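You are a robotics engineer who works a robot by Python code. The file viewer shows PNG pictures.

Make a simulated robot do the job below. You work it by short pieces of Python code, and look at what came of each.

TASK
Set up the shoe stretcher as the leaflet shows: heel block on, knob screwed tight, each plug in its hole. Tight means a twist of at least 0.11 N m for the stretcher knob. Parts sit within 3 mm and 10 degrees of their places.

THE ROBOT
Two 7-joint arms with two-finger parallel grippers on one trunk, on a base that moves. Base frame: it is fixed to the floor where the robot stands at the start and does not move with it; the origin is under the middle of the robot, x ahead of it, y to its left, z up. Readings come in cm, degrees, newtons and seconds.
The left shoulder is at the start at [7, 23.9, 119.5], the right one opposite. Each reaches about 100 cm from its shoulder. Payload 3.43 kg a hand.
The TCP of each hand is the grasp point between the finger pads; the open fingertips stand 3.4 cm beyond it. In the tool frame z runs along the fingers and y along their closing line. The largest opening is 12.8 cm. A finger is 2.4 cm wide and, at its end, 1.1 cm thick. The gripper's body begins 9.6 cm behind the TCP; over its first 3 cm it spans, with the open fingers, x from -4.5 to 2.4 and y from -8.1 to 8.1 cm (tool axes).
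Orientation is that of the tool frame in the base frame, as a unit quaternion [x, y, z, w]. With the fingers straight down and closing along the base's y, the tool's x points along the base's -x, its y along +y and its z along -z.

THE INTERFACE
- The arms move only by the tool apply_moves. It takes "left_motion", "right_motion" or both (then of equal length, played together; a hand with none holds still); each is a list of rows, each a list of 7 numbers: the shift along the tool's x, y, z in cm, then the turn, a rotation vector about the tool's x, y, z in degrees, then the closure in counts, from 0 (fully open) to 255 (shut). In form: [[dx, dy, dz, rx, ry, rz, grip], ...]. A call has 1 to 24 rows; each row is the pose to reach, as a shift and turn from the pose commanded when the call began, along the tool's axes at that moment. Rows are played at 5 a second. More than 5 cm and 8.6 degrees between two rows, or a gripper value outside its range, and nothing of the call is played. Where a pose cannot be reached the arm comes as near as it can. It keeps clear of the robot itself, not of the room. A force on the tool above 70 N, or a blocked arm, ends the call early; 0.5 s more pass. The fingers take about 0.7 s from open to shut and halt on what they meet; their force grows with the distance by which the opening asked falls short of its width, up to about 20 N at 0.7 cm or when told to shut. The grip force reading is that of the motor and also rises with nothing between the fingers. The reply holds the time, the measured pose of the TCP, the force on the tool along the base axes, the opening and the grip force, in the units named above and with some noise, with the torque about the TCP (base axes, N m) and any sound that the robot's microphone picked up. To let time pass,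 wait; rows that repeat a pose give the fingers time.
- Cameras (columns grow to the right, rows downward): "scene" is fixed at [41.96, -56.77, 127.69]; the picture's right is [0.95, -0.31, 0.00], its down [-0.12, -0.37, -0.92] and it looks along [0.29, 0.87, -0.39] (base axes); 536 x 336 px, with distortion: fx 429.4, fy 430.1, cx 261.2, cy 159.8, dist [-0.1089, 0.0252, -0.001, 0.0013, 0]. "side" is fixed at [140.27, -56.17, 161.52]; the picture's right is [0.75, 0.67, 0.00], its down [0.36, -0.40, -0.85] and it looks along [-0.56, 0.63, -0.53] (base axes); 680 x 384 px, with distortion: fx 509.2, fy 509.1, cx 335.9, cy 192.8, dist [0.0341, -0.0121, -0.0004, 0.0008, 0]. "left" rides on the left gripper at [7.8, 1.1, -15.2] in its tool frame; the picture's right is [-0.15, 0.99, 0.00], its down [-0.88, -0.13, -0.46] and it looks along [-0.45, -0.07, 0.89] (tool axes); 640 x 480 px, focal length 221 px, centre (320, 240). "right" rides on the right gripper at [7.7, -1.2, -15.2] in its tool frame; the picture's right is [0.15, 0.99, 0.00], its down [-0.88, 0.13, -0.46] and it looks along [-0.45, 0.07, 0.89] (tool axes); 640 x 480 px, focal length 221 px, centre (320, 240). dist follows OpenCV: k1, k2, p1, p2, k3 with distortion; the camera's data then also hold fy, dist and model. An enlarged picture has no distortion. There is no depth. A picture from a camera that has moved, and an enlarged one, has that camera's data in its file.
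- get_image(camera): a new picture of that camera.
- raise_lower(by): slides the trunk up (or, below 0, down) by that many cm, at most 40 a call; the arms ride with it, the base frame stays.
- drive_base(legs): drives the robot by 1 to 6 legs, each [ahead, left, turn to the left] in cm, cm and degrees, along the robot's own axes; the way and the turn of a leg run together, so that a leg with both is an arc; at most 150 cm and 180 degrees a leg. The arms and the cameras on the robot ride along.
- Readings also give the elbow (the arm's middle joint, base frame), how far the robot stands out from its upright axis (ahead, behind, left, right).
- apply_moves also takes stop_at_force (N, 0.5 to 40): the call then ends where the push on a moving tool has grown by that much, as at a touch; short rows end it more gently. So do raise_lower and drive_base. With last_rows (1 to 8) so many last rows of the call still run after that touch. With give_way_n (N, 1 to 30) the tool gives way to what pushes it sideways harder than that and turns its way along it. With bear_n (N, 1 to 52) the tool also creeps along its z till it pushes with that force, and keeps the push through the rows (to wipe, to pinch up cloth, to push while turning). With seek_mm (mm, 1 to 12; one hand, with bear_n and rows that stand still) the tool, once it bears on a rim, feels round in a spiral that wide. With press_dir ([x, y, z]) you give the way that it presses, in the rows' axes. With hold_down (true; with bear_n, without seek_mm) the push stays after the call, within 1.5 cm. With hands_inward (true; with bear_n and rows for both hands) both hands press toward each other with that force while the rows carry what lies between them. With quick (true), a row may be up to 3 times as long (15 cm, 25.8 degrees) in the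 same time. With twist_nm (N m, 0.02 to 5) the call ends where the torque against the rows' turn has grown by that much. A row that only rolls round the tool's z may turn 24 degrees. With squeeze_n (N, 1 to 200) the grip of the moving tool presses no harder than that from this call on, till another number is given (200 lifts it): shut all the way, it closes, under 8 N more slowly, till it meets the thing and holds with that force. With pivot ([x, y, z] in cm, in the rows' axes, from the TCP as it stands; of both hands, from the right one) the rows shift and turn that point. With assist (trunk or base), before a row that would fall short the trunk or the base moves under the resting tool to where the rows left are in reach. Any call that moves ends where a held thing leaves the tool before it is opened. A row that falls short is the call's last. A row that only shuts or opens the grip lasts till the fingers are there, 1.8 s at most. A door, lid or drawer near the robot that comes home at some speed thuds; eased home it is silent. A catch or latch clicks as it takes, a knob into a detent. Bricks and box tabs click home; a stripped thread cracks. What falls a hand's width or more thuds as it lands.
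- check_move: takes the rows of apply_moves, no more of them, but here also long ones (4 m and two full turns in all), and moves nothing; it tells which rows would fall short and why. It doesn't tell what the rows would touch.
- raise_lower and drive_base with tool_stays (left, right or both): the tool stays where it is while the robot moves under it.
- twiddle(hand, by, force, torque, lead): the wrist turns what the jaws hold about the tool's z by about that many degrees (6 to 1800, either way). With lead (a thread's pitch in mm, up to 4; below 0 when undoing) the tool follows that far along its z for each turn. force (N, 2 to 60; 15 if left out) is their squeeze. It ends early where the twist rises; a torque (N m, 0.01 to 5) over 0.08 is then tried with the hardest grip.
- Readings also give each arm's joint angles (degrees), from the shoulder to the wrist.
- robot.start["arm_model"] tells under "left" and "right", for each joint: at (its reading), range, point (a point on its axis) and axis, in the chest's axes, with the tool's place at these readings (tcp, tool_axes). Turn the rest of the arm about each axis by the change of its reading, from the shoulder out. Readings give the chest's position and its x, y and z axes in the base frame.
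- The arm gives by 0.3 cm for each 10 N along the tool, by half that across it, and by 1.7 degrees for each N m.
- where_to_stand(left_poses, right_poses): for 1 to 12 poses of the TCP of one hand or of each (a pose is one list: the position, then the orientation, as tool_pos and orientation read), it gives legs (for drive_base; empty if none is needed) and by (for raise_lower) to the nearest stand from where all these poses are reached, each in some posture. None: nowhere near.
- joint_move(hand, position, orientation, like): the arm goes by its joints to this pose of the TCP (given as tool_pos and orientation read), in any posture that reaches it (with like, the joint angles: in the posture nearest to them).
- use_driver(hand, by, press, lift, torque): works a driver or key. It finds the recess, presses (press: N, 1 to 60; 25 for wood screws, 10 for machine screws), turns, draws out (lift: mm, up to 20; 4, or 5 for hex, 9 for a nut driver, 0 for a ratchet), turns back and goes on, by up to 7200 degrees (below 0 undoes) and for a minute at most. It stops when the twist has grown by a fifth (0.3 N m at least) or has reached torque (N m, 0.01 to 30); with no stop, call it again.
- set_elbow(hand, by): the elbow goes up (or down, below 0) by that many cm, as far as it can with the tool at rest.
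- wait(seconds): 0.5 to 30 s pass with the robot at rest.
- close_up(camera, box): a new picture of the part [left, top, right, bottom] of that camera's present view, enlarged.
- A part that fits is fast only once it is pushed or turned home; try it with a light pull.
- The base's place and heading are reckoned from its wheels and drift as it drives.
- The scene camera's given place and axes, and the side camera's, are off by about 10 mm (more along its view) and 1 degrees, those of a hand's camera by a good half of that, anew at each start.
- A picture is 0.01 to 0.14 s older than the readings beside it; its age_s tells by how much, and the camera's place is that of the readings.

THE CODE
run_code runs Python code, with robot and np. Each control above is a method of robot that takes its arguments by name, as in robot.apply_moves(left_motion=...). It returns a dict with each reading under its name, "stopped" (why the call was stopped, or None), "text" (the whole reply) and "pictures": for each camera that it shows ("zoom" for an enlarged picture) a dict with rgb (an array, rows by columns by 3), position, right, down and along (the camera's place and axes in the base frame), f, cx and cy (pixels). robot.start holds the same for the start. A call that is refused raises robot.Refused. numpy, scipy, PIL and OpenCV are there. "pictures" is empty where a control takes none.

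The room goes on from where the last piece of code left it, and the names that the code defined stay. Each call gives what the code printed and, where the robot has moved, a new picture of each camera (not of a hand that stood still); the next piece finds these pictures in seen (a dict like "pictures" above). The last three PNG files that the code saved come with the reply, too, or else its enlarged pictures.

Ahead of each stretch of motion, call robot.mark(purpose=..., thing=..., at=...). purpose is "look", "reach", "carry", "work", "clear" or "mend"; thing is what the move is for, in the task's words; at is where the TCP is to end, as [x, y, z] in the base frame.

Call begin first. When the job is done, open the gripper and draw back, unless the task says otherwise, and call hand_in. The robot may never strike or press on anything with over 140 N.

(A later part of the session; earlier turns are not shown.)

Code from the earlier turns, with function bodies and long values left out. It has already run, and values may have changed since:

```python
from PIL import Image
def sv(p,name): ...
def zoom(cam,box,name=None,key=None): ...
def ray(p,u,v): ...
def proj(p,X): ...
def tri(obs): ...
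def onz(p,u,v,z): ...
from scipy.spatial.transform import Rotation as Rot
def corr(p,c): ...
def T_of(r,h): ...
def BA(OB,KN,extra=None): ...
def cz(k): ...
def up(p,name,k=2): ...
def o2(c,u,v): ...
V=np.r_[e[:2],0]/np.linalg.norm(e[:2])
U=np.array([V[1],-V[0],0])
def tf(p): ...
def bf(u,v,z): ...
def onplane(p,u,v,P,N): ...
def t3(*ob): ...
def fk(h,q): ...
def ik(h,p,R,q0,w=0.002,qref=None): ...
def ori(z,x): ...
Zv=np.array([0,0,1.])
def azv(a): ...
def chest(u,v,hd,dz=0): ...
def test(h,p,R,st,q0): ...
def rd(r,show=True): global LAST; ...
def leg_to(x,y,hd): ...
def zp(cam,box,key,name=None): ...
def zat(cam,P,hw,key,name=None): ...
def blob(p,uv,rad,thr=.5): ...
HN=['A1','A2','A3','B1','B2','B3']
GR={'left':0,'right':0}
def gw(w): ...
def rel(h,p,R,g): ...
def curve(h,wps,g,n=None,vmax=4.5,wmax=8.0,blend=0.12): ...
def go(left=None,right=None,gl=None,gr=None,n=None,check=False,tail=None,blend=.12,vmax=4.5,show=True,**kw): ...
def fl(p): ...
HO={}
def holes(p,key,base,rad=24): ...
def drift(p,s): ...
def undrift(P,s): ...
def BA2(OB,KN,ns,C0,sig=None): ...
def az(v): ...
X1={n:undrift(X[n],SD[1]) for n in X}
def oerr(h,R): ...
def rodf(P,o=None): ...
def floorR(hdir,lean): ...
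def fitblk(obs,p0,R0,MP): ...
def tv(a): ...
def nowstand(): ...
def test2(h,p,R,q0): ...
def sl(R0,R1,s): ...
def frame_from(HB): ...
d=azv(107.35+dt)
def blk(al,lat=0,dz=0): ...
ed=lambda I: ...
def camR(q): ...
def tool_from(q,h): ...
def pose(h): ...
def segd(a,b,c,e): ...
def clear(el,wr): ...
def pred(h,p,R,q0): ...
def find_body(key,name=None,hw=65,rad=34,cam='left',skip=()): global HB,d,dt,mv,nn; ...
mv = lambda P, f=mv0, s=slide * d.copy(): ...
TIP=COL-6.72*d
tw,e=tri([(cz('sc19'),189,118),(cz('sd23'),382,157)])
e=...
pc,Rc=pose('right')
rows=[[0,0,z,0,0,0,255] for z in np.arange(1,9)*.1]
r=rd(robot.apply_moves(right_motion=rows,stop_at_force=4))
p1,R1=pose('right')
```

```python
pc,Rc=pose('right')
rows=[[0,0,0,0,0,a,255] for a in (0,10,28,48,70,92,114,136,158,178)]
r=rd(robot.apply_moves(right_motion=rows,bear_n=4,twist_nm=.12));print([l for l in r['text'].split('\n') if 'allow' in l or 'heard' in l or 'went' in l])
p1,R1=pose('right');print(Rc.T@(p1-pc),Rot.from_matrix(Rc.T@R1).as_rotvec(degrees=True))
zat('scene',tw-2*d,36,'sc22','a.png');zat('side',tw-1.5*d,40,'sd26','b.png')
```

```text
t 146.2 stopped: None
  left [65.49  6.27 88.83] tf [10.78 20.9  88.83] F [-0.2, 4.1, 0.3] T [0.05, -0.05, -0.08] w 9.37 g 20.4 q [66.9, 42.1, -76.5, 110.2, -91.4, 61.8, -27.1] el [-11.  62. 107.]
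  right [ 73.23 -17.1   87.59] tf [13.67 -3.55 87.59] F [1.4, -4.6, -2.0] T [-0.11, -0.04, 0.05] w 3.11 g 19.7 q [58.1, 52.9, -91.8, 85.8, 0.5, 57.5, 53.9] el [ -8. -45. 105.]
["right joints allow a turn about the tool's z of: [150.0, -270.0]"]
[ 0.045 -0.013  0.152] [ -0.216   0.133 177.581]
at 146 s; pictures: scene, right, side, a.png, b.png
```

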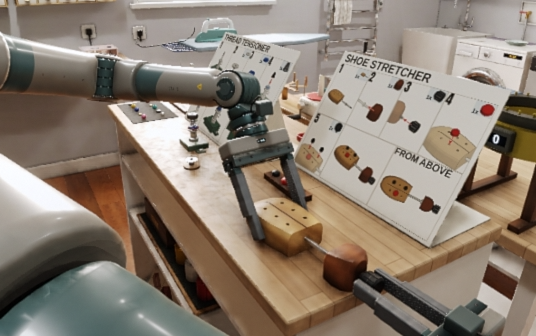

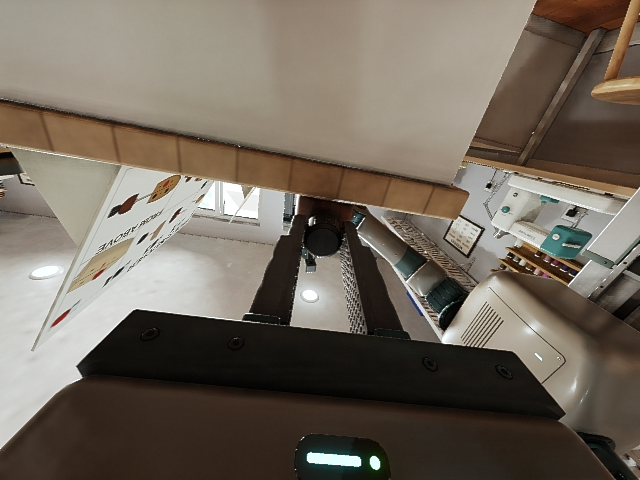

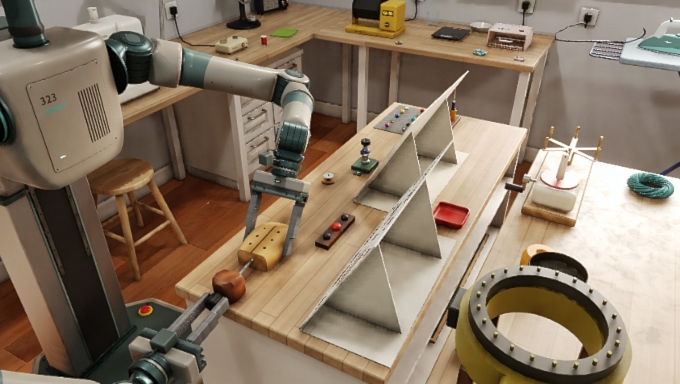

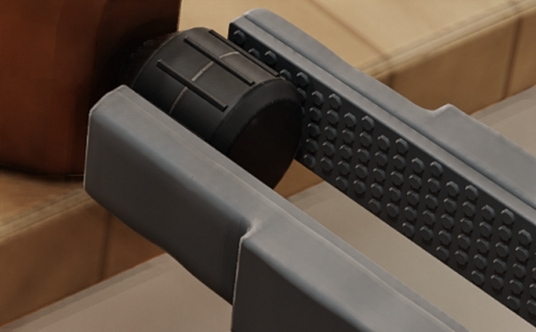

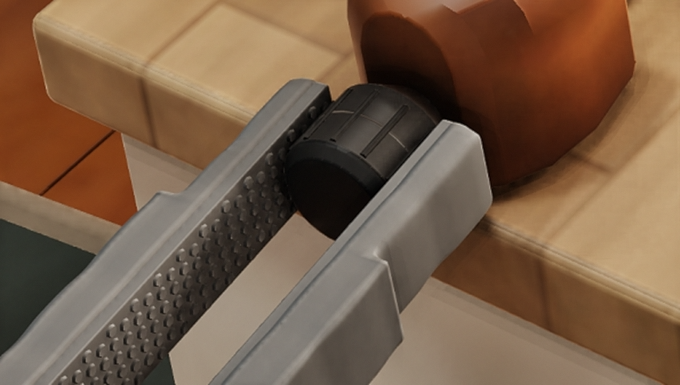

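```python
for nm,a,b in[('L tip',(123,86),(328,86)),('R tip',(231,24),(444,121))]: print(nm,tf(tri([(cz('sc22'),*a),(cz('sd26'),*b)])[0]))
print('plank end at table edge',tf(tri([(cz('sc17'),349,92),(cz('sd20'),496,232)])[0]),tf(tri([(cz('sc17'),342,163),(cz('sd20'),501,282)])[0]))
r=rd(robot.twiddle(hand='right',by=1260,force=15,torque=.17,lead=1.25));print(r['text'][-700:])
zat('scene',tw-1*d,36,'sc23','a.png');zat('side',tw-.5*d,40,'sd27','b.png')
```

```text
L tip [11.173 -1.484 88.532]
R tip [14.474 -1.156 88.646]
plank end at table edge [18.27  -2.376 87.051] [18.127 -2.507 84.765]
t 212.1 stopped: the twist at the wrist rose to the torque asked for
  left [65.59  6.08 88.8 ] tf [10.84 20.7  88.8 ] F [1.1, -0.3, -0.6] T [-0.08, -0.04, 0.04] w 9.37 g 20.0 q [66.8, 42.0, -76.6, 110.2, -91.7, 61.7, -26.9] el [-10.  62. 107.]
  right [ 73.06 -16.71  87.41] tf [13.58 -3.13 87.41] F [0.8, -0.2, 0.2] T [0.01, 0.01, -0.01] w 4.82 g 0.0 q [42.7, 50.3, -67.0, 84.9, -16.7, 60.0, 43.7] el [-11. -44.  99.]
 42.19, 107.15]
right_tool_pos: [73.06, -16.71, 87.41]
right_orientation: [0.647, -0.276, -0.468, -0.535]
right_ft_force: [0.8, -0.2, 0.2]
right_mean force: [-0.13, -0.3, 0.28]
right_torque: [0.01, 0.01, -0.01]
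right_width: 4.82
right_gripper_force: 0.0
right_joint angles: [42.7, 50.3, -67.0, 84.9, -16.7, 60.0, 43.7]
right_elbow: [57.23, -61.76, 99.22]
trunk travel left (down, up): [-67.9, 26.1]
robot x, y, heading: [14.84, -16.98, 17.1]
stands out: [63.4, 29.9, 57.8, 63.2]
chest position: [15.03, -17.25, 119.92]
chest axes: [[0.9557, 0.2943, -0.004], [-0.2943, 0.9557, 0.0005], [0.004, 0.0007, 1.0]]
fingers rolled: 928.0
strokes: 8
stopped: the twist at the wrist rose to the torque asked for
at 212 s; pictures: scene, right, side, a.png, b.png
```

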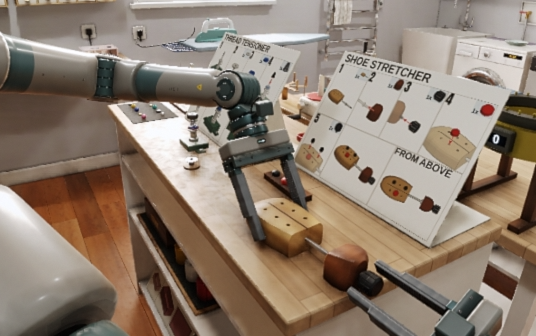

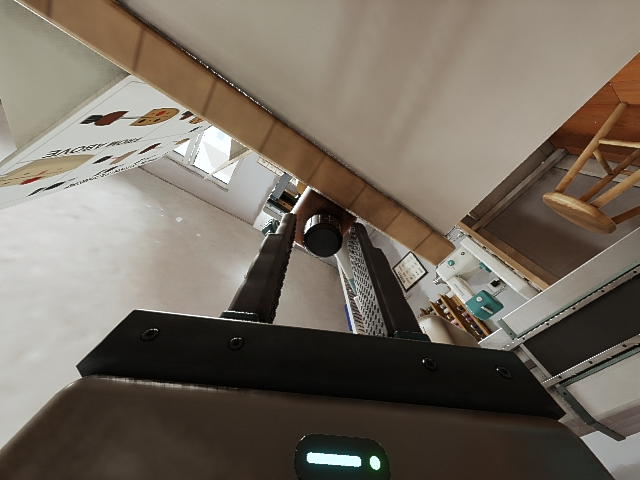

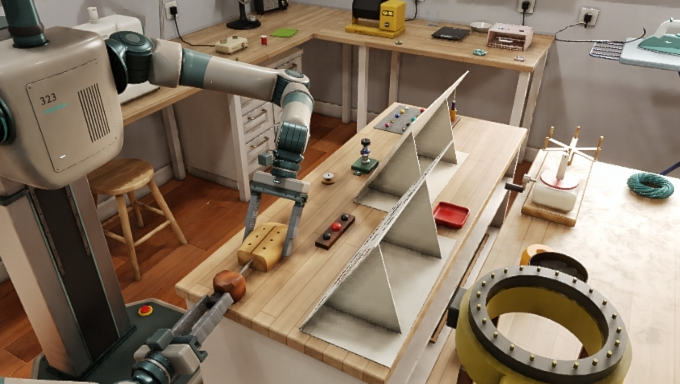

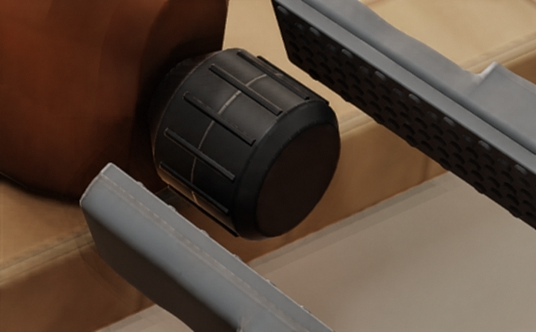

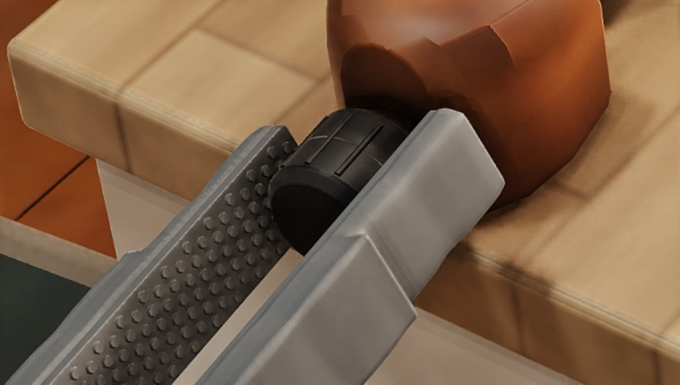

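```python
zp('right',[280,185,370,255],'r41','a.png');zp('left',[255,0,355,110],'l38','b.png');zat('scene',tw+2*d,48,'sc24','c.png')
p1,R1=pose('right');drift_v=tf(TIP)[1]-(-1.78)
print('fingertip corners (world-ish)',[ (tf(p1+R1@[x,y,3.4])-[0,drift_v,0]).round(1) for x in(-1.2,1.2) for y in(-2.7,2.7)])
print('knob back face',tf(tri([(cz('sc23'),297,181),(cz('sd27'),310,222)])[0]))
```

```text
fingertip corners (world-ish) [array([15.2, -0.6, 89.6]), array([10.3, -1.2, 87.3]), array([16.2, -0.5, 87.5]), array([11.4, -1. , 85.1])]
knob back face [13.002 -3.547 87.531]
at 212 s; pictures: a.png, b.png, c.png
```

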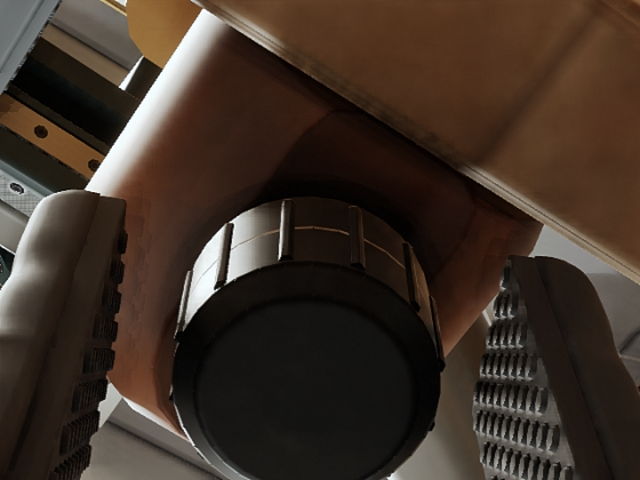

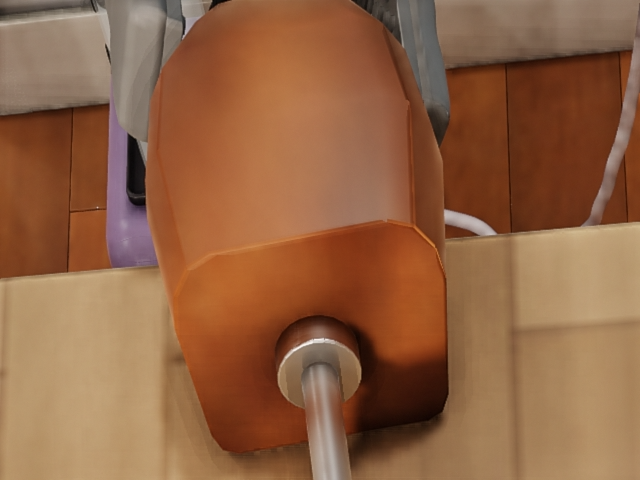

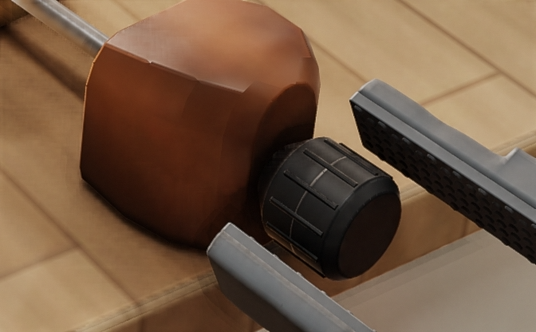

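```python
find_body('l39',hw=70,rad=44)
COL=mv(X1['collar']);COL[2]=87.4;p=cz('l38')
for nm,a,b in[('bottom',(229,453),(432,417)),('top',(213,254),(388,220))]:
    A_=rodf(onplane(p,*a,COL-.3*d,d));B_=rodf(onplane(p,*b,COL-.3*d,d));print(nm,A_,B_,np.degrees(np.arctan2(B_[2]-A_[2],A_[1]-B_[1])))
print('collar',rodf(onplane(p,318,375,COL+.3*d,d)))
zat('side',tw+8*d+Zv,64,'sd28','a.png');zat('scene',tw+8*d+Zv,70,'sc25','b.png')
I=np.asarray(zat('scene',tw+.5*d,30,'sc26')['rgb']).astype(float);Image.fromarray((255*(I/255)**.45).astype(np.uint8)).save('c.png')
```

```text
l39 A1 [407.4  50.8] [0.01 0.16 0.  ]
l39 A2 [432.7 231.3] [0.01 0.15 0.  ]
l39 A3 [459.8 424.1] [0.02 0.13 0.  ]
l39 B1 [186.5  83.6] [0.02 0.14 0.  ]
l39 B2 [206.3 265. ] [-0.    0.14  0.  ]
l39 B3 [227.5 453.6] [0.   0.13 0.  ]
heading 108.1101540975234 A2 [ 9.203 18.519 89.472]
bottom [-0.3    2.494 -2.424] [-0.3   -2.42  -2.438] -0.16323539741894033
top [-0.3    1.564  2.464] [-0.3   -1.789  2.463] -0.017087914647869764
collar [ 0.3    0.008 -0.035]
at 212 s; pictures: a.png, b.png, c.png
```

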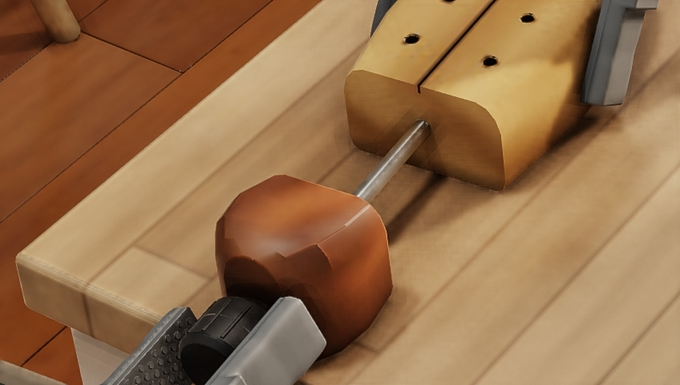

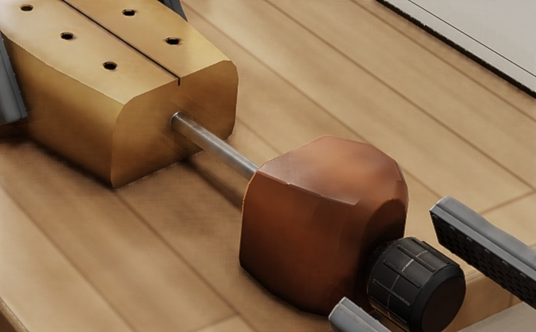

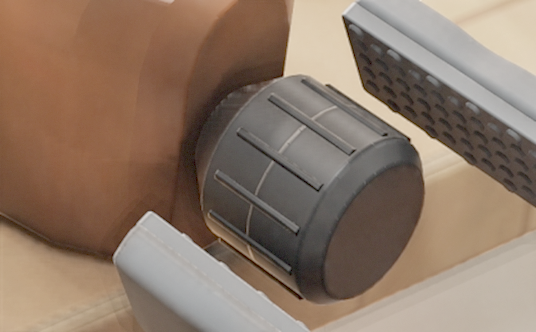

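```python
pl_,Rl_=pose('left');pc,Rc=pose('right');GR['right']=gw(4.82)
robot.mark(purpose='carry',thing='shoe stretcher',at=fl(pl_+9.5*d))
r=go(left=[(pl_+9.5*d,Rl_)],right=[(pc-7*d,Rc)],gr=gw(7),n=8)
mv=(lambda P,f=mv,s=9.5*d.copy():f(P)+s);find_body('l40',hw=70,rad=46)
zp('left',[160,195,260,315],'l41','a.png');zp('side',[305,200,365,255],'sd29','b.png');zp('scene',[255,160,320,210],'sc27','c.png')
```

```text
t 214.0 stopped: None
  left [62.63 14.89 88.75] tf [ 9.71 29.92 88.75] F [0.2, -2.7, 1.5] T [0.01, -0.03, 0.0] w 9.37 g 20.1 q [64.4, 52.6, -73.5, 109.9, -84.2, 62.8, -39.4] el [-16.  67. 108.]
  right [ 75.33 -23.36  87.5 ] tf [ 14.47 -10.1   87.5 ] F [0.9, -0.1, -0.5] T [0.0, 0.01, -0.02] w 6.91 g 0.1 q [42.1, 53.9, -65.4, 78.9, -15.1, 69.4, 42.5] el [-12. -46. 100.]
l40 A1 [416.3  42.4] [-0.11 -0.03  0.  ]
l40 A2 [441.6 222. ] [-0.1  -0.04  0.  ]
l40 A3 [468.7 414.7] [-0.08 -0.05  0.  ]
l40 B1 [196.1  74.4] [-0.11 -0.06  0.  ]
l40 B2 [215.4 255.7] [-0.11 -0.06  0.  ]
l40 B3 [236.6 444.2] [-0.09 -0.07  0.  ]
heading 107.89422341343898 A2 [ 8.01  27.935 89.472]
at 214 s; pictures: scene, right, left, side, a.png, b.png, c.png
```

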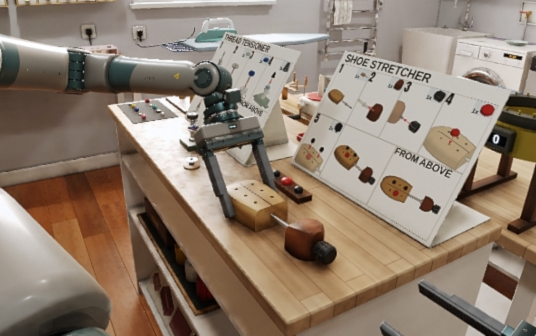

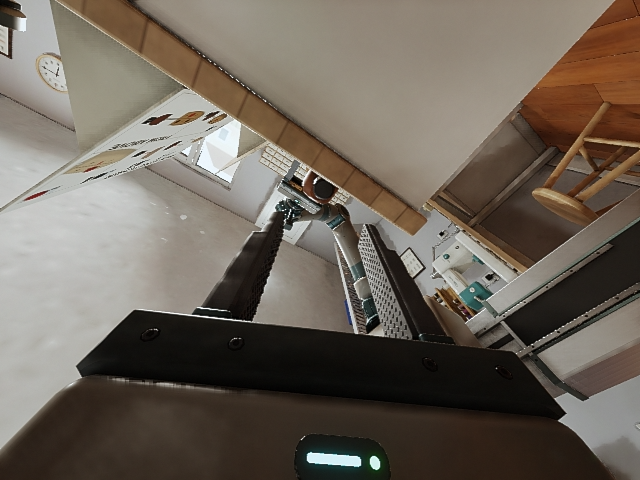

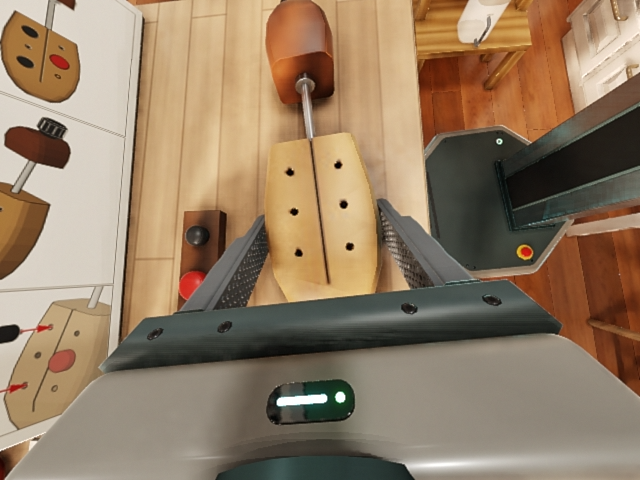

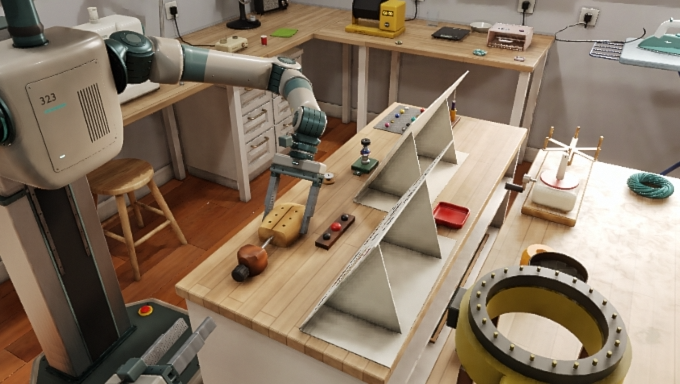

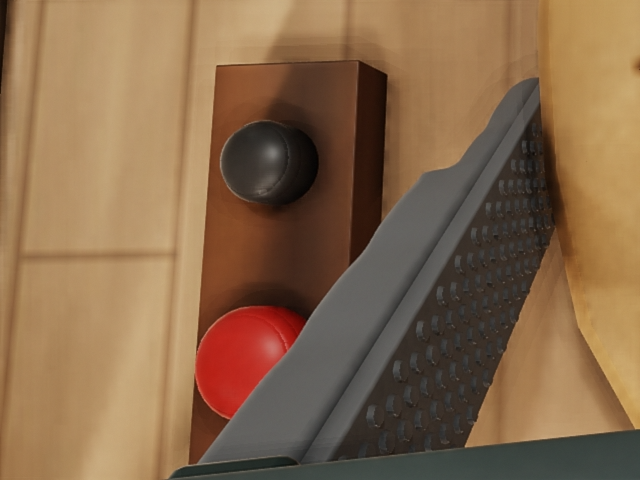

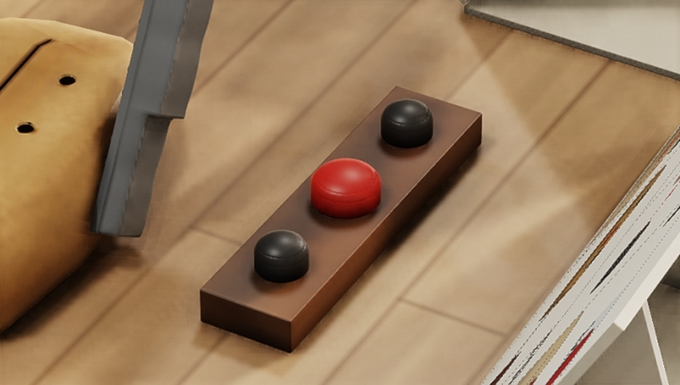

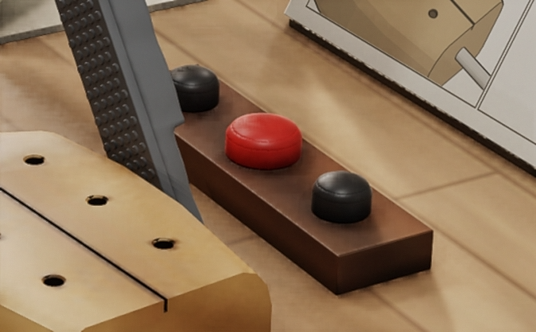

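```python
p=cz('l41');s1=onz(p,359,60,86.15);s2=onz(p,217,65,86.15)
w1=tri([(cz('sd29'),200,290),(cz('sc27'),338,256)])[0];w2=tri([(cz('sd29'),291,322),(cz('sc27'),432,232)])[0];print(w1,w2)
DR=(s1+s2-w1-w2)/2;DR[2]=0;print('drift',DR,s1-w1,s2-w2)
PLG={}
for n,a,b in[('red',(346,186),(264,140)),('b1',(281,255),(342,195)),('b3',(406,123),(193,87))]:
    P,e=tri([(cz('sd29'),*a),(cz('sc27'),*b)]);PLG[n]=P+DR;print(n,tf(P),e)
print('red top',tri([(cz('sd29'),346,170),(cz('sc27'),264,122)]))
pl_,Rl_=pose('left');RV=ori(-Zv,-V)
robot.mark(purpose='reach',thing='red plug',at=fl(np.r_[PLG['red'][:2],89.7]))
GR['left']=gw(11.5);n=12
W=[(pl_-Rl_[:,2]*7,Rl_),(np.r_[PLG['red'][:2],96]-U*2.5,sl(Rl_,RV,.85)),(np.r_[PLG['red'][:2],92.8],RV)]
rows=curve('left',W,0,n,blend=.08)
for i,w in enumerate(rows): w[6]=gw(np.interp(i,[0,3,9],[11.5,11.5,4.6]))
for w in rows:
    P=pl_+Rl_@w[:3];R=Rl_@Rot.from_rotvec(w[3:6],degrees=True).as_matrix();o=6.4*(1-w[6]/255);print([tf(P+R@[-1.2,y,3.4]).round(1) for y in(-o-1.1,o+1.1)])
r=rd(robot.apply_moves(left_motion=[[0]*6+[gw(11.5)]]+rows));GR['left']=gw(4.6)
zp('left',[250,160,400,272],'l42','a.png')
```

```text
[73.064 12.962 86.166] [76.54  13.729 86.075]
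drift [-0.143  1.078  0.   ] [-0.15   1.104 -0.016] [-0.136  1.053  0.075]
red [21.341 32.924 86.662] [0.03, 0.03]
b1 [21.333 28.385 86.689] [0.01, 0.01]
b3 [21.357 37.345 86.691] [0.01, 0.01]
red top (array([73.405, 20.194, 87.32 ]), [0.04, 0.04])
[array([16.5, 30.2, 85.8]), array([ 2.8, 28.8, 85.9])]
[array([16.4, 31.4, 87.5]), array([ 2.7, 30. , 87.6])]
[array([16.3, 33. , 89.7]), array([ 2.6, 31.6, 89.8])]
[array([17. , 33.9, 91. ]), array([ 3.4, 32.5, 91. ])]
[array([17.9, 34.1, 91.3]), array([ 5.4, 33. , 91.3])]
[array([18.9, 34.2, 91.5]), array([ 7.6, 33.5, 91.5])]
[array([20. , 34.4, 91.8]), array([ 9.7, 33.9, 91.7])]
[array([21. , 34.6, 92. ]), array([11.9, 34.3, 92. ])]
[array([22. , 34.8, 92.3]), array([14.1, 34.6, 92.2])]
[array([23.1, 35. , 91.4]), array([16.3, 35. , 91.4])]
[array([24.4, 35.2, 89.9]), array([17.6, 35.1, 89.9])]
[array([24.8, 35.2, 89.4]), array([18. , 35.2, 89.4])]
t 217.3 stopped: None
  left [73.45 21.28 92.87] tf [21.59 34.01 92.87] F [0.1, 0.0, -0.7] T [0.0, 0.01, 0.03] w 4.56 g 0.0 q [83.9, 33.1, -84.5, 86.4, -95.3, 91.8, -42.3] el [ -4.  57. 116.]
  right [ 75.32 -23.39  87.51] tf [ 14.46 -10.13  87.51] F [0.2, -0.1, 0.3] T [0.01, -0.02, -0.02] w 6.91 g 0.0 q [42.2, 54.1, -65.4, 79.4, -15.0, 69.2, 42.6] el [-12. -46. 100.]
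at 217 s; pictures: scene, left, side, a.png
```

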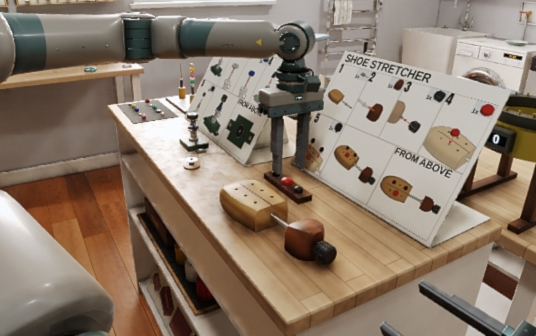

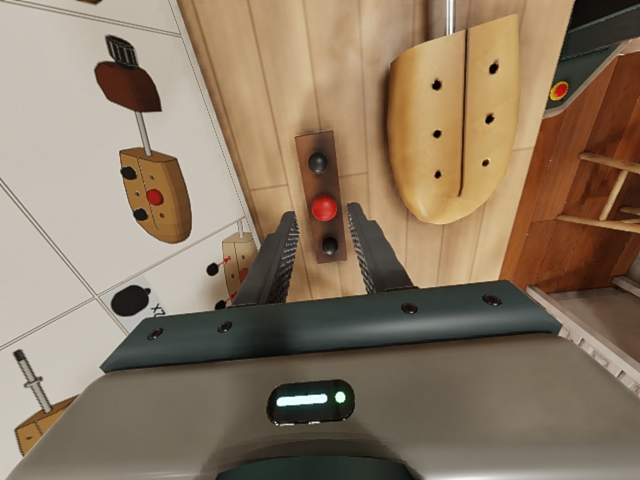

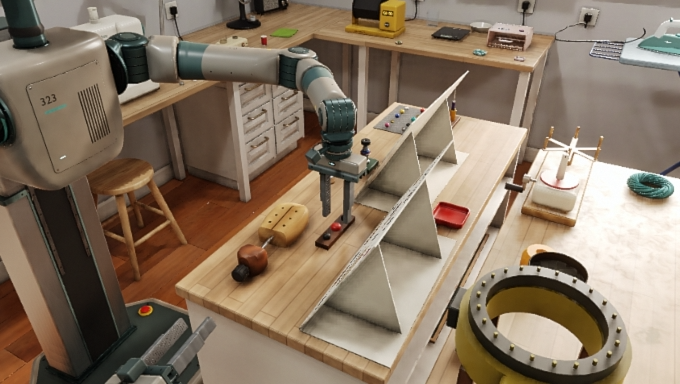

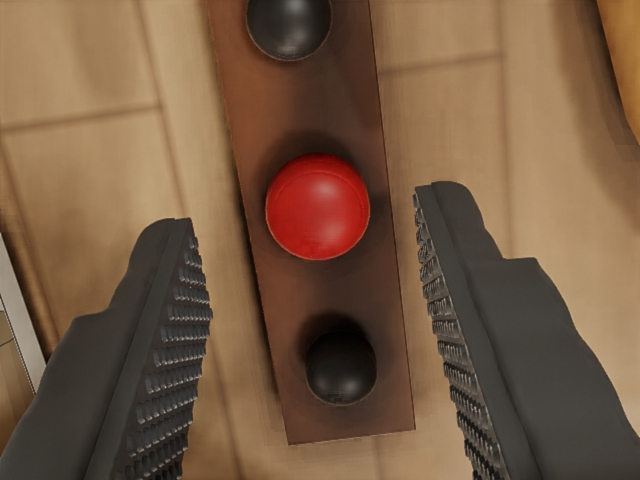

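```python
p1,R1=pose('left');p=cz('l42')
c=onz(p,318,206,86.65);print('red in tool',R1.T@(c-p1),'dia',np.linalg.norm(onz(p,265,209,86.7)-onz(p,371,203,86.7)),p1)
print('tips',proj(p,p1+R1@[1.2,-2.28,3.4]),proj(p,p1+R1@[1.2,2.28,3.4]))
Pw=PLG['red']-DR
zat('side',Pw+Zv*2,28,'sd30','a.png');zat('scene',Pw+Zv*2,32,'sc28','b.png')
for k in('sd30','sc28'): print(k,[proj(cz(k),p1-DR+R1@[x,y,3.4]).round(0) for x in(1.2,-1.2) for y in(-2.28,2.28)])
```

```text
red in tool [0.018 0.145 6.217] dia 2.547591223230125 [73.392 21.359 92.866]
tips [197.347 212.898] [413.751 182.706]
sd30 [array([427., 230.]), array([228., 165.]), array([484., 169.]), array([288., 106.])]
sc28 [array([372., 141.]), array([223., 176.]), array([320., 107.]), array([173., 141.])]
at 217 s; pictures: a.png, b.png
```

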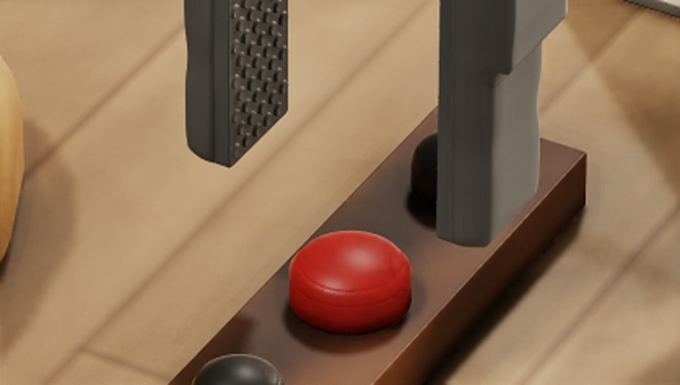

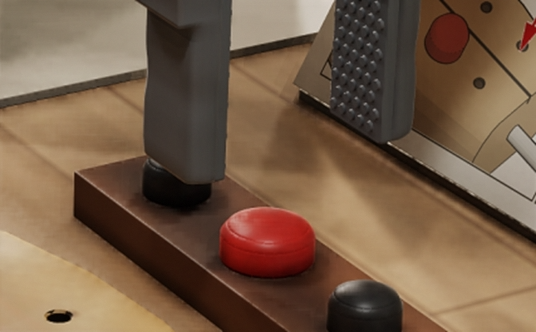

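```python
a=tri([(cz('sd30'),230,168),(cz('sc28'),224,179)]);b=tri([(cz('sd30'),437,238),(cz('sc28'),379,144)]);print(a,b)
m=(a[0]+b[0])/2;print('plug rel tips centre',R1.T@(Pw-m)+[1.2,0,0],'tips z',m[2])
dz=m[2]-(86.13+.2)
tgt=p1+R1@[.02,.14,0]-Zv*dz;print(dz)
r=go(left=[(tgt,R1)],gl=gw(4.0),n=4,tail={'left':[255]})
p1,R1=pose('left');print(p1-tgt)
zp('left',[270,185,370,260],'l43','a.png');zat('side',Pw+Zv*.5,28,'sd31','b.png');zat('scene',Pw+Zv*.5,32,'sc29','c.png')
```

```text
(array([71.554, 18.653, 89.403]), [0.02, 0.02]) (array([76.214, 19.607, 89.327]), [0.02, 0.02])
plug rel tips centre [0.093 0.224 2.705] tips z 89.36532456088366
3.035324560883666
t 219.0 stopped: None
  left [73.29 21.24 89.86] tf [21.42 34.   89.86] F [-0.9, -1.0, 0.3] T [-0.02, 0.0, -0.02] w 2.38 g 20.1 q [81.5, 33.1, -85.3, 86.3, -97.2, 89.4, -42.4] el [ -4.  57. 114.]
  right [ 75.34 -23.41  87.49] tf [ 14.47 -10.15  87.49] F [0.0, -0.3, -0.4] T [0.0, -0.02, 0.01] w 6.91 g 0.1 q [42.2, 54.1, -65.4, 79.2, -15.0, 69.3, 42.6] el [-12. -46. 100.]
[-0.031  0.17   0.133]
at 219 s; pictures: scene, left, side, a.png, b.png, c.png
```

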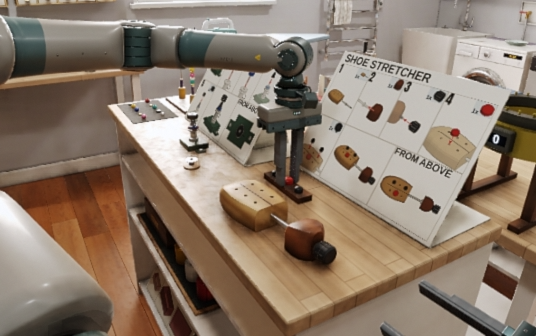

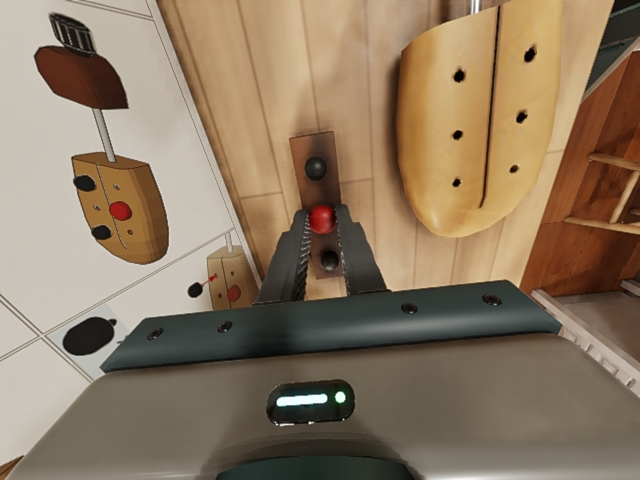

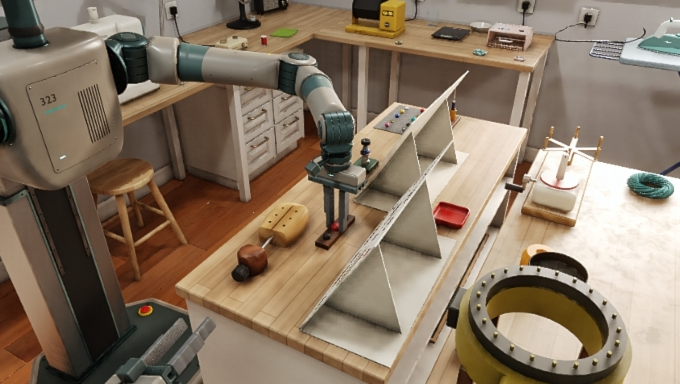

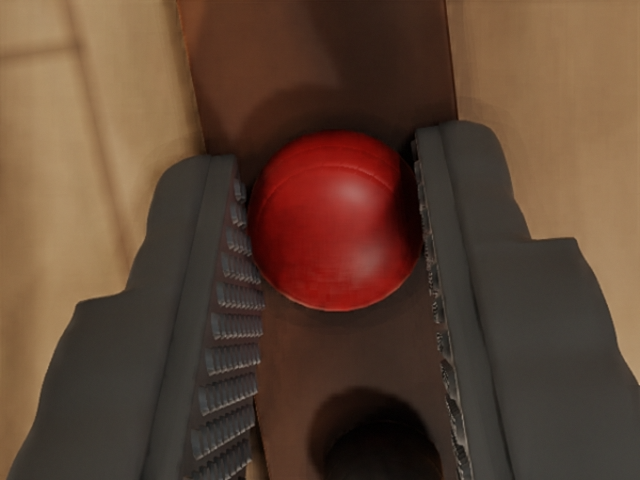

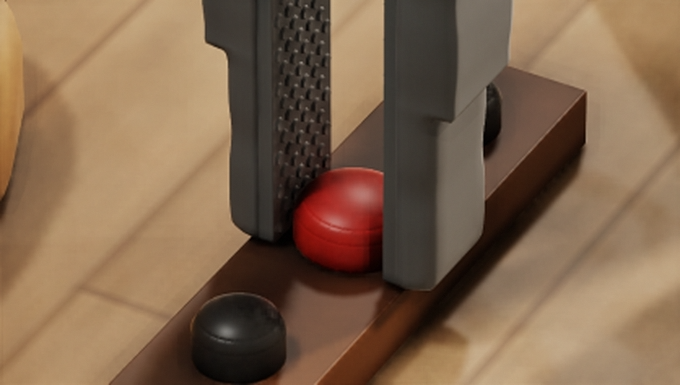

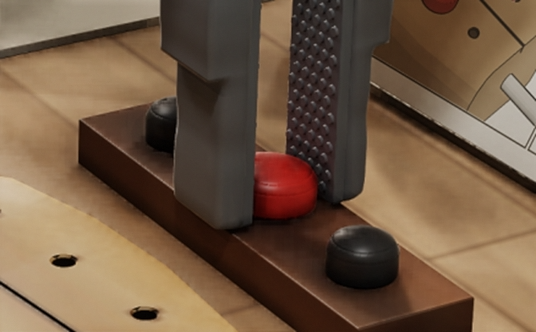

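```python
a=tri([(cz('sd31'),274,241),(cz('sc29'),252,224)]);b=tri([(cz('sd31'),383,279),(cz('sc29'),333,198)]);m=(a[0]+b[0])/2;print(a,b,'plug rel tips',R1.T@(Pw-m)+[1.2,0,0])
print('plug in tool by hand cam',R1.T@(onz(cz('l43'),337,220,86.65)-p1))
robot.mark(purpose='carry',thing='red plug',at=fl(mv(X1['A2'])+Zv*3.6))
r=go(left=[(p1+Zv*5.8,R1)],n=6)
zat('side',Pw+Zv*5,34,'sd32','a.png');zat('scene',Pw+Zv*5,38,'sc30','b.png')
```

```text
(array([72.483, 18.87 , 86.334]), [0.04, 0.04]) (array([75.019, 19.343, 86.426]), [0.04, 0.04]) plug rel tips [ 0.096  0.109 -0.283]
plug in tool by hand cam [-0.033 -0.062  3.315]
t 221.1 stopped: None
  left [73.29 21.24 95.37] tf [21.42 34.   95.37] F [-0.5, -0.3, -0.2] T [-0.04, -0.01, 0.0] w 2.38 g 19.9 q [85.6, 33.3, -83.4, 87.2, -93.9, 93.8, -41.8] el [ -4.  57. 117.]
  right [ 75.34 -23.41  87.49] tf [ 14.47 -10.15  87.49] F [0.2, -0.3, -0.1] T [0.01, -0.01, 0.03] w 6.91 g 0.0 q [42.2, 54.1, -65.4, 79.3, -15.0, 69.3, 42.6] el [-12. -46. 100.]
at 221 s; pictures: scene, left, side, a.png, b.png
```

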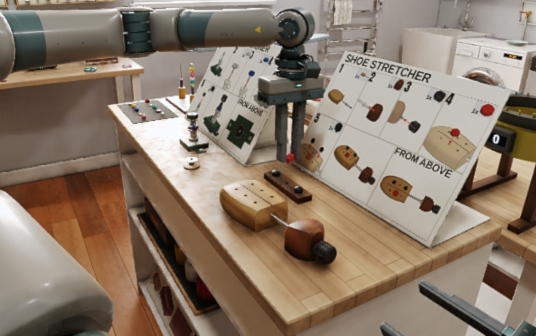

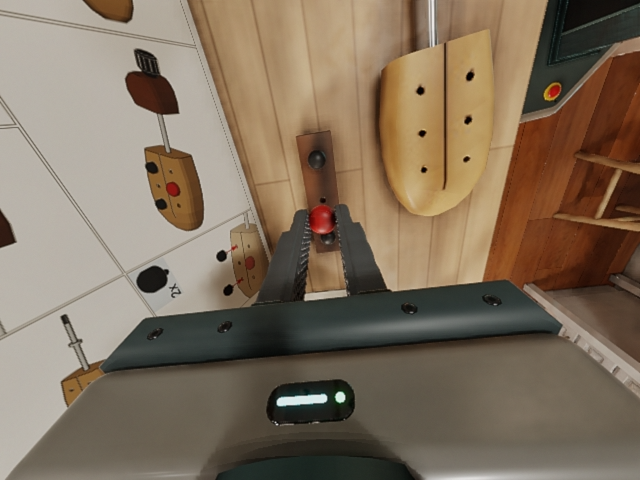

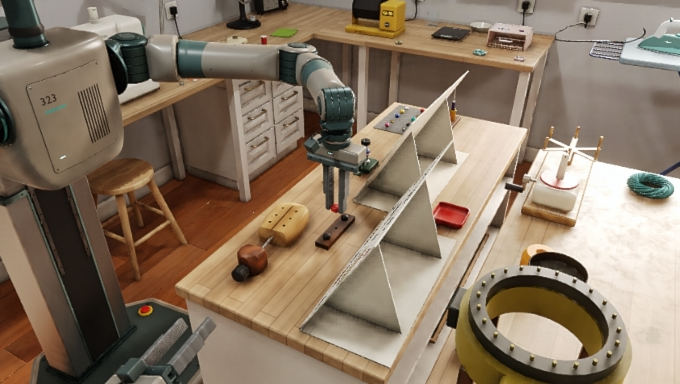

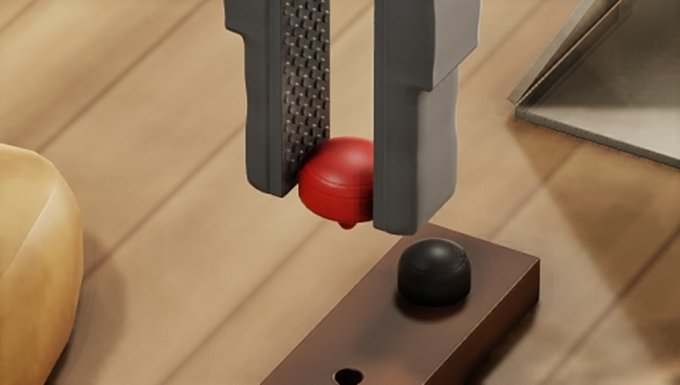

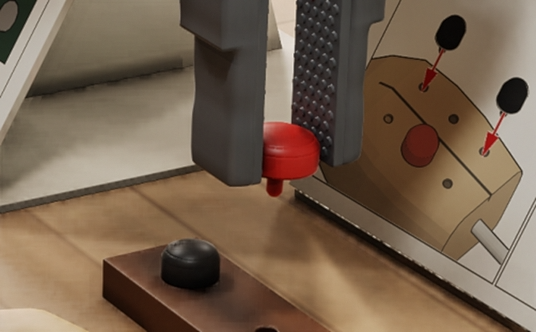

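```python
tipw,e=tri([(cz('sd32'),347,224),(cz('sc30'),275,192)]);print(tipw,e)
base={n:mv(X1[n])-DR for n in HN};cen=np.mean([base[n] for n in HN],0)
holes(zat('side',cen,36,'sd33'),'sd33',base,26);holes(zat('scene',cen,40,'sc31'),'sc31',base,22)
HW={n:tri([(cz('sd33'),*HO['sd33'][n]),(cz('sc31'),*HO['sc31'][n])])[0] for n in HN if n in HO['sd33'] and n in HO['sc31']};print(HW)
p1,R1=pose('left');mvv=HW['A2']+.55*Zv-tipw;print(mvv)
r=go(left=[(p1+np.r_[mvv[:2]*.9,.1],R1),(p1+mvv,R1)],n=7)
zat('side',HW['A2']+Zv,26,'sd34','a.png');zat('scene',HW['A2']+Zv,28,'sc32','b.png');zp('left',[230,130,410,290],'l44','c.png')
```

```text
[73.483 20.098 90.917] [0.02, 0.02]
sd33 A1 [215.9 246.4] [-0.04  0.02  0.  ]
sd33 A2 [275.9 181. ] [-0.02 -0.01  0.  ]
sd33 A3 [335.  117.5] [ 0.03 -0.03  0.  ]
sd33 B1 [347.3 281.2] [-0.04  0.02  0.  ]
sd33 B2 [406.5 214.2] [ 0.   -0.02  0.  ]
sd33 B3 [462.5 149.7] [ 0.05 -0.04  0.  ]
sc31 A1 [282.4 233.9] [ 0.04 -0.03  0.  ]
sc31 A2 [217.9 189.2] [ 0.02 -0.08  0.  ]
sc31 A3 [157.1 146.5] [ 0.05 -0.11  0.  ]
sc31 B1 [391.9 197.2] [ 0.02 -0.03  0.  ]
sc31 B2 [326.3 154.1] [ 0.04 -0.08  0.  ]
sc31 B3 [263.7 113.9] [ 0.04 -0.13  0.  ]
{'A1': array([62.501,  8.451, 89.494]), 'A2': array([61.527, 11.477, 89.48 ]), 'A3': array([60.568, 14.544, 89.465]), 'B1': array([66.119,  9.607, 89.463]), 'B2': array([65.168, 12.659, 89.453]), 'B3': array([64.191, 15.701, 89.439])}
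[-11.955  -8.621  -0.887]
t 223.0 stopped: None
  left [61.4  12.57 94.79] tf [ 8.04 27.9  94.79] F [-0.4, -0.1, -0.3] T [0.01, 0.03, 0.02] w 2.38 g 20.3 q [83.5, 36.9, -83.8, 115.3, -93.8, 94.2, -17.3] el [ -6.  59. 117.]
  right [ 75.34 -23.4   87.48] tf [ 14.47 -10.14  87.48] F [0.4, 0.1, 1.0] T [0.02, 0.03, 0.01] w 6.91 g 0.1 q [42.0, 53.8, -65.4, 78.7, -15.1, 69.5, 42.3] el [-12. -46. 100.]
at 223 s; pictures: scene, left, side, a.png, b.png, c.png
```

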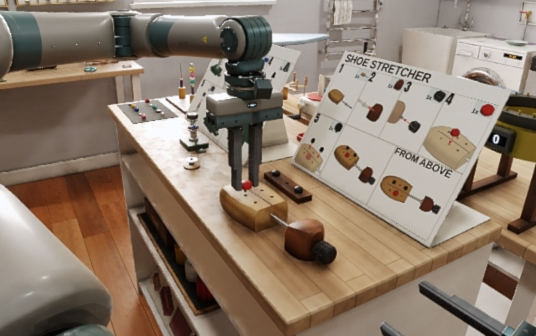

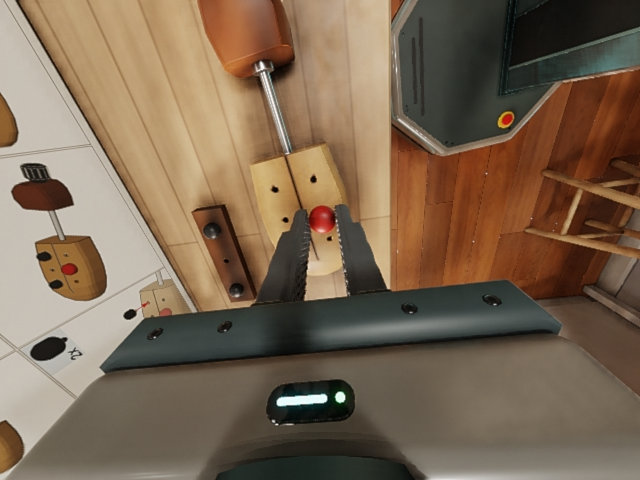

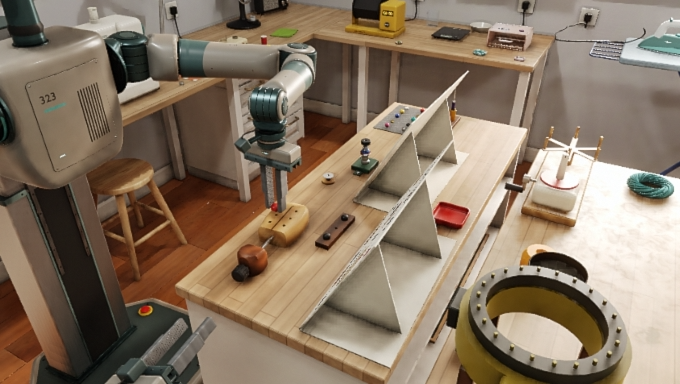

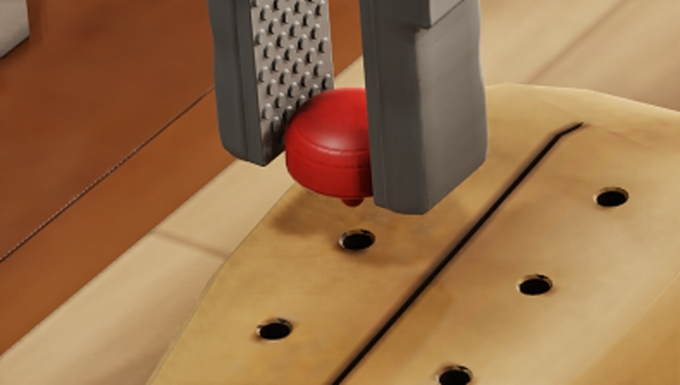

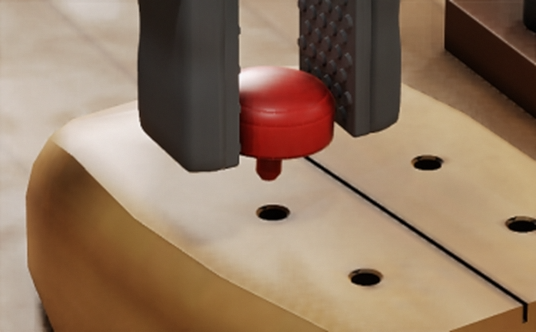

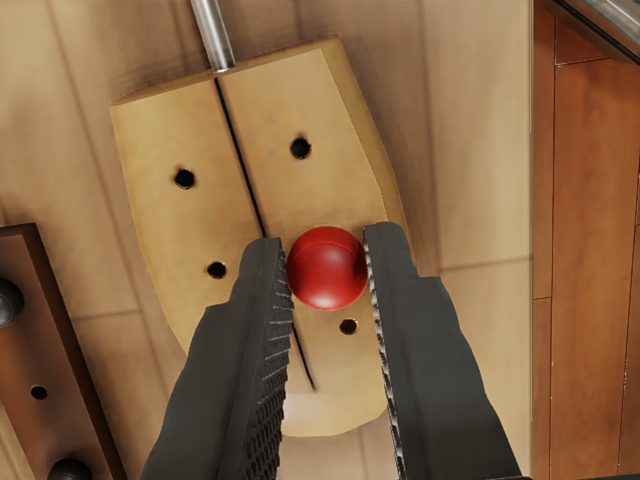

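```python
t_,e1=tri([(cz('sd34'),352.5,201),(cz('sc32'),269,175)]);h_,e2=tri([(cz('sd34'),357,240),(cz('sc32'),273,212.5)]);off=h_-t_;print(off,e1,e2)
p1,R1=pose('left');c_=np.r_[off[:2],0];gap=-off[2]
robot.mark(purpose='work',thing='red plug',at=fl(p1+c_-Zv*(gap+1.0)))
zs=[.15,.4]+list(np.arange(.55,gap+1.45,.13))
rows=[rel('left',p1+c_-Zv*z,R1,255) for z in zs]
r=rd(robot.apply_moves(left_motion=rows,stop_at_force=4));print([l for l in r['text'].split('\n') if 'heard' in l])
print(pose('left')[0]-p1)
zat('side',HW['A2']+Zv,26,'sd35','a.png');zat('scene',HW['A2']+Zv,28,'sc33','b.png')
```

```text
[ 0.074 -0.033 -0.848] [0.04, 0.04] [0.03, 0.03]
t 226.3 stopped: stopped in row 14 (left hand): the force on the tool changed by as much as was asked; the commanded pose now lies on the row's line, as far along as the tool got
  left [61.48 12.56 93.11] tf [ 8.11 27.87 93.11] F [-1.0, -0.5, -0.4] T [-0.02, -0.03, 0.0] w 2.38 g 20.1 q [82.0, 36.8, -84.5, 114.9, -95.6, 93.2, -17.8] el [ -6.  59. 115.]
  right [ 75.35 -23.4   87.48] tf [ 14.48 -10.14  87.48] F [-0.1, 0.2, -0.6] T [0.04, 0.02, 0.01] w 6.91 g 0.1 q [42.0, 53.8, -65.4, 78.7, -15.1, 69.5, 42.3] el [-12. -46. 100.]
[]
[ 0.178 -0.075 -1.653]
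at 226 s; pictures: scene, left, side, a.png, b.png
```

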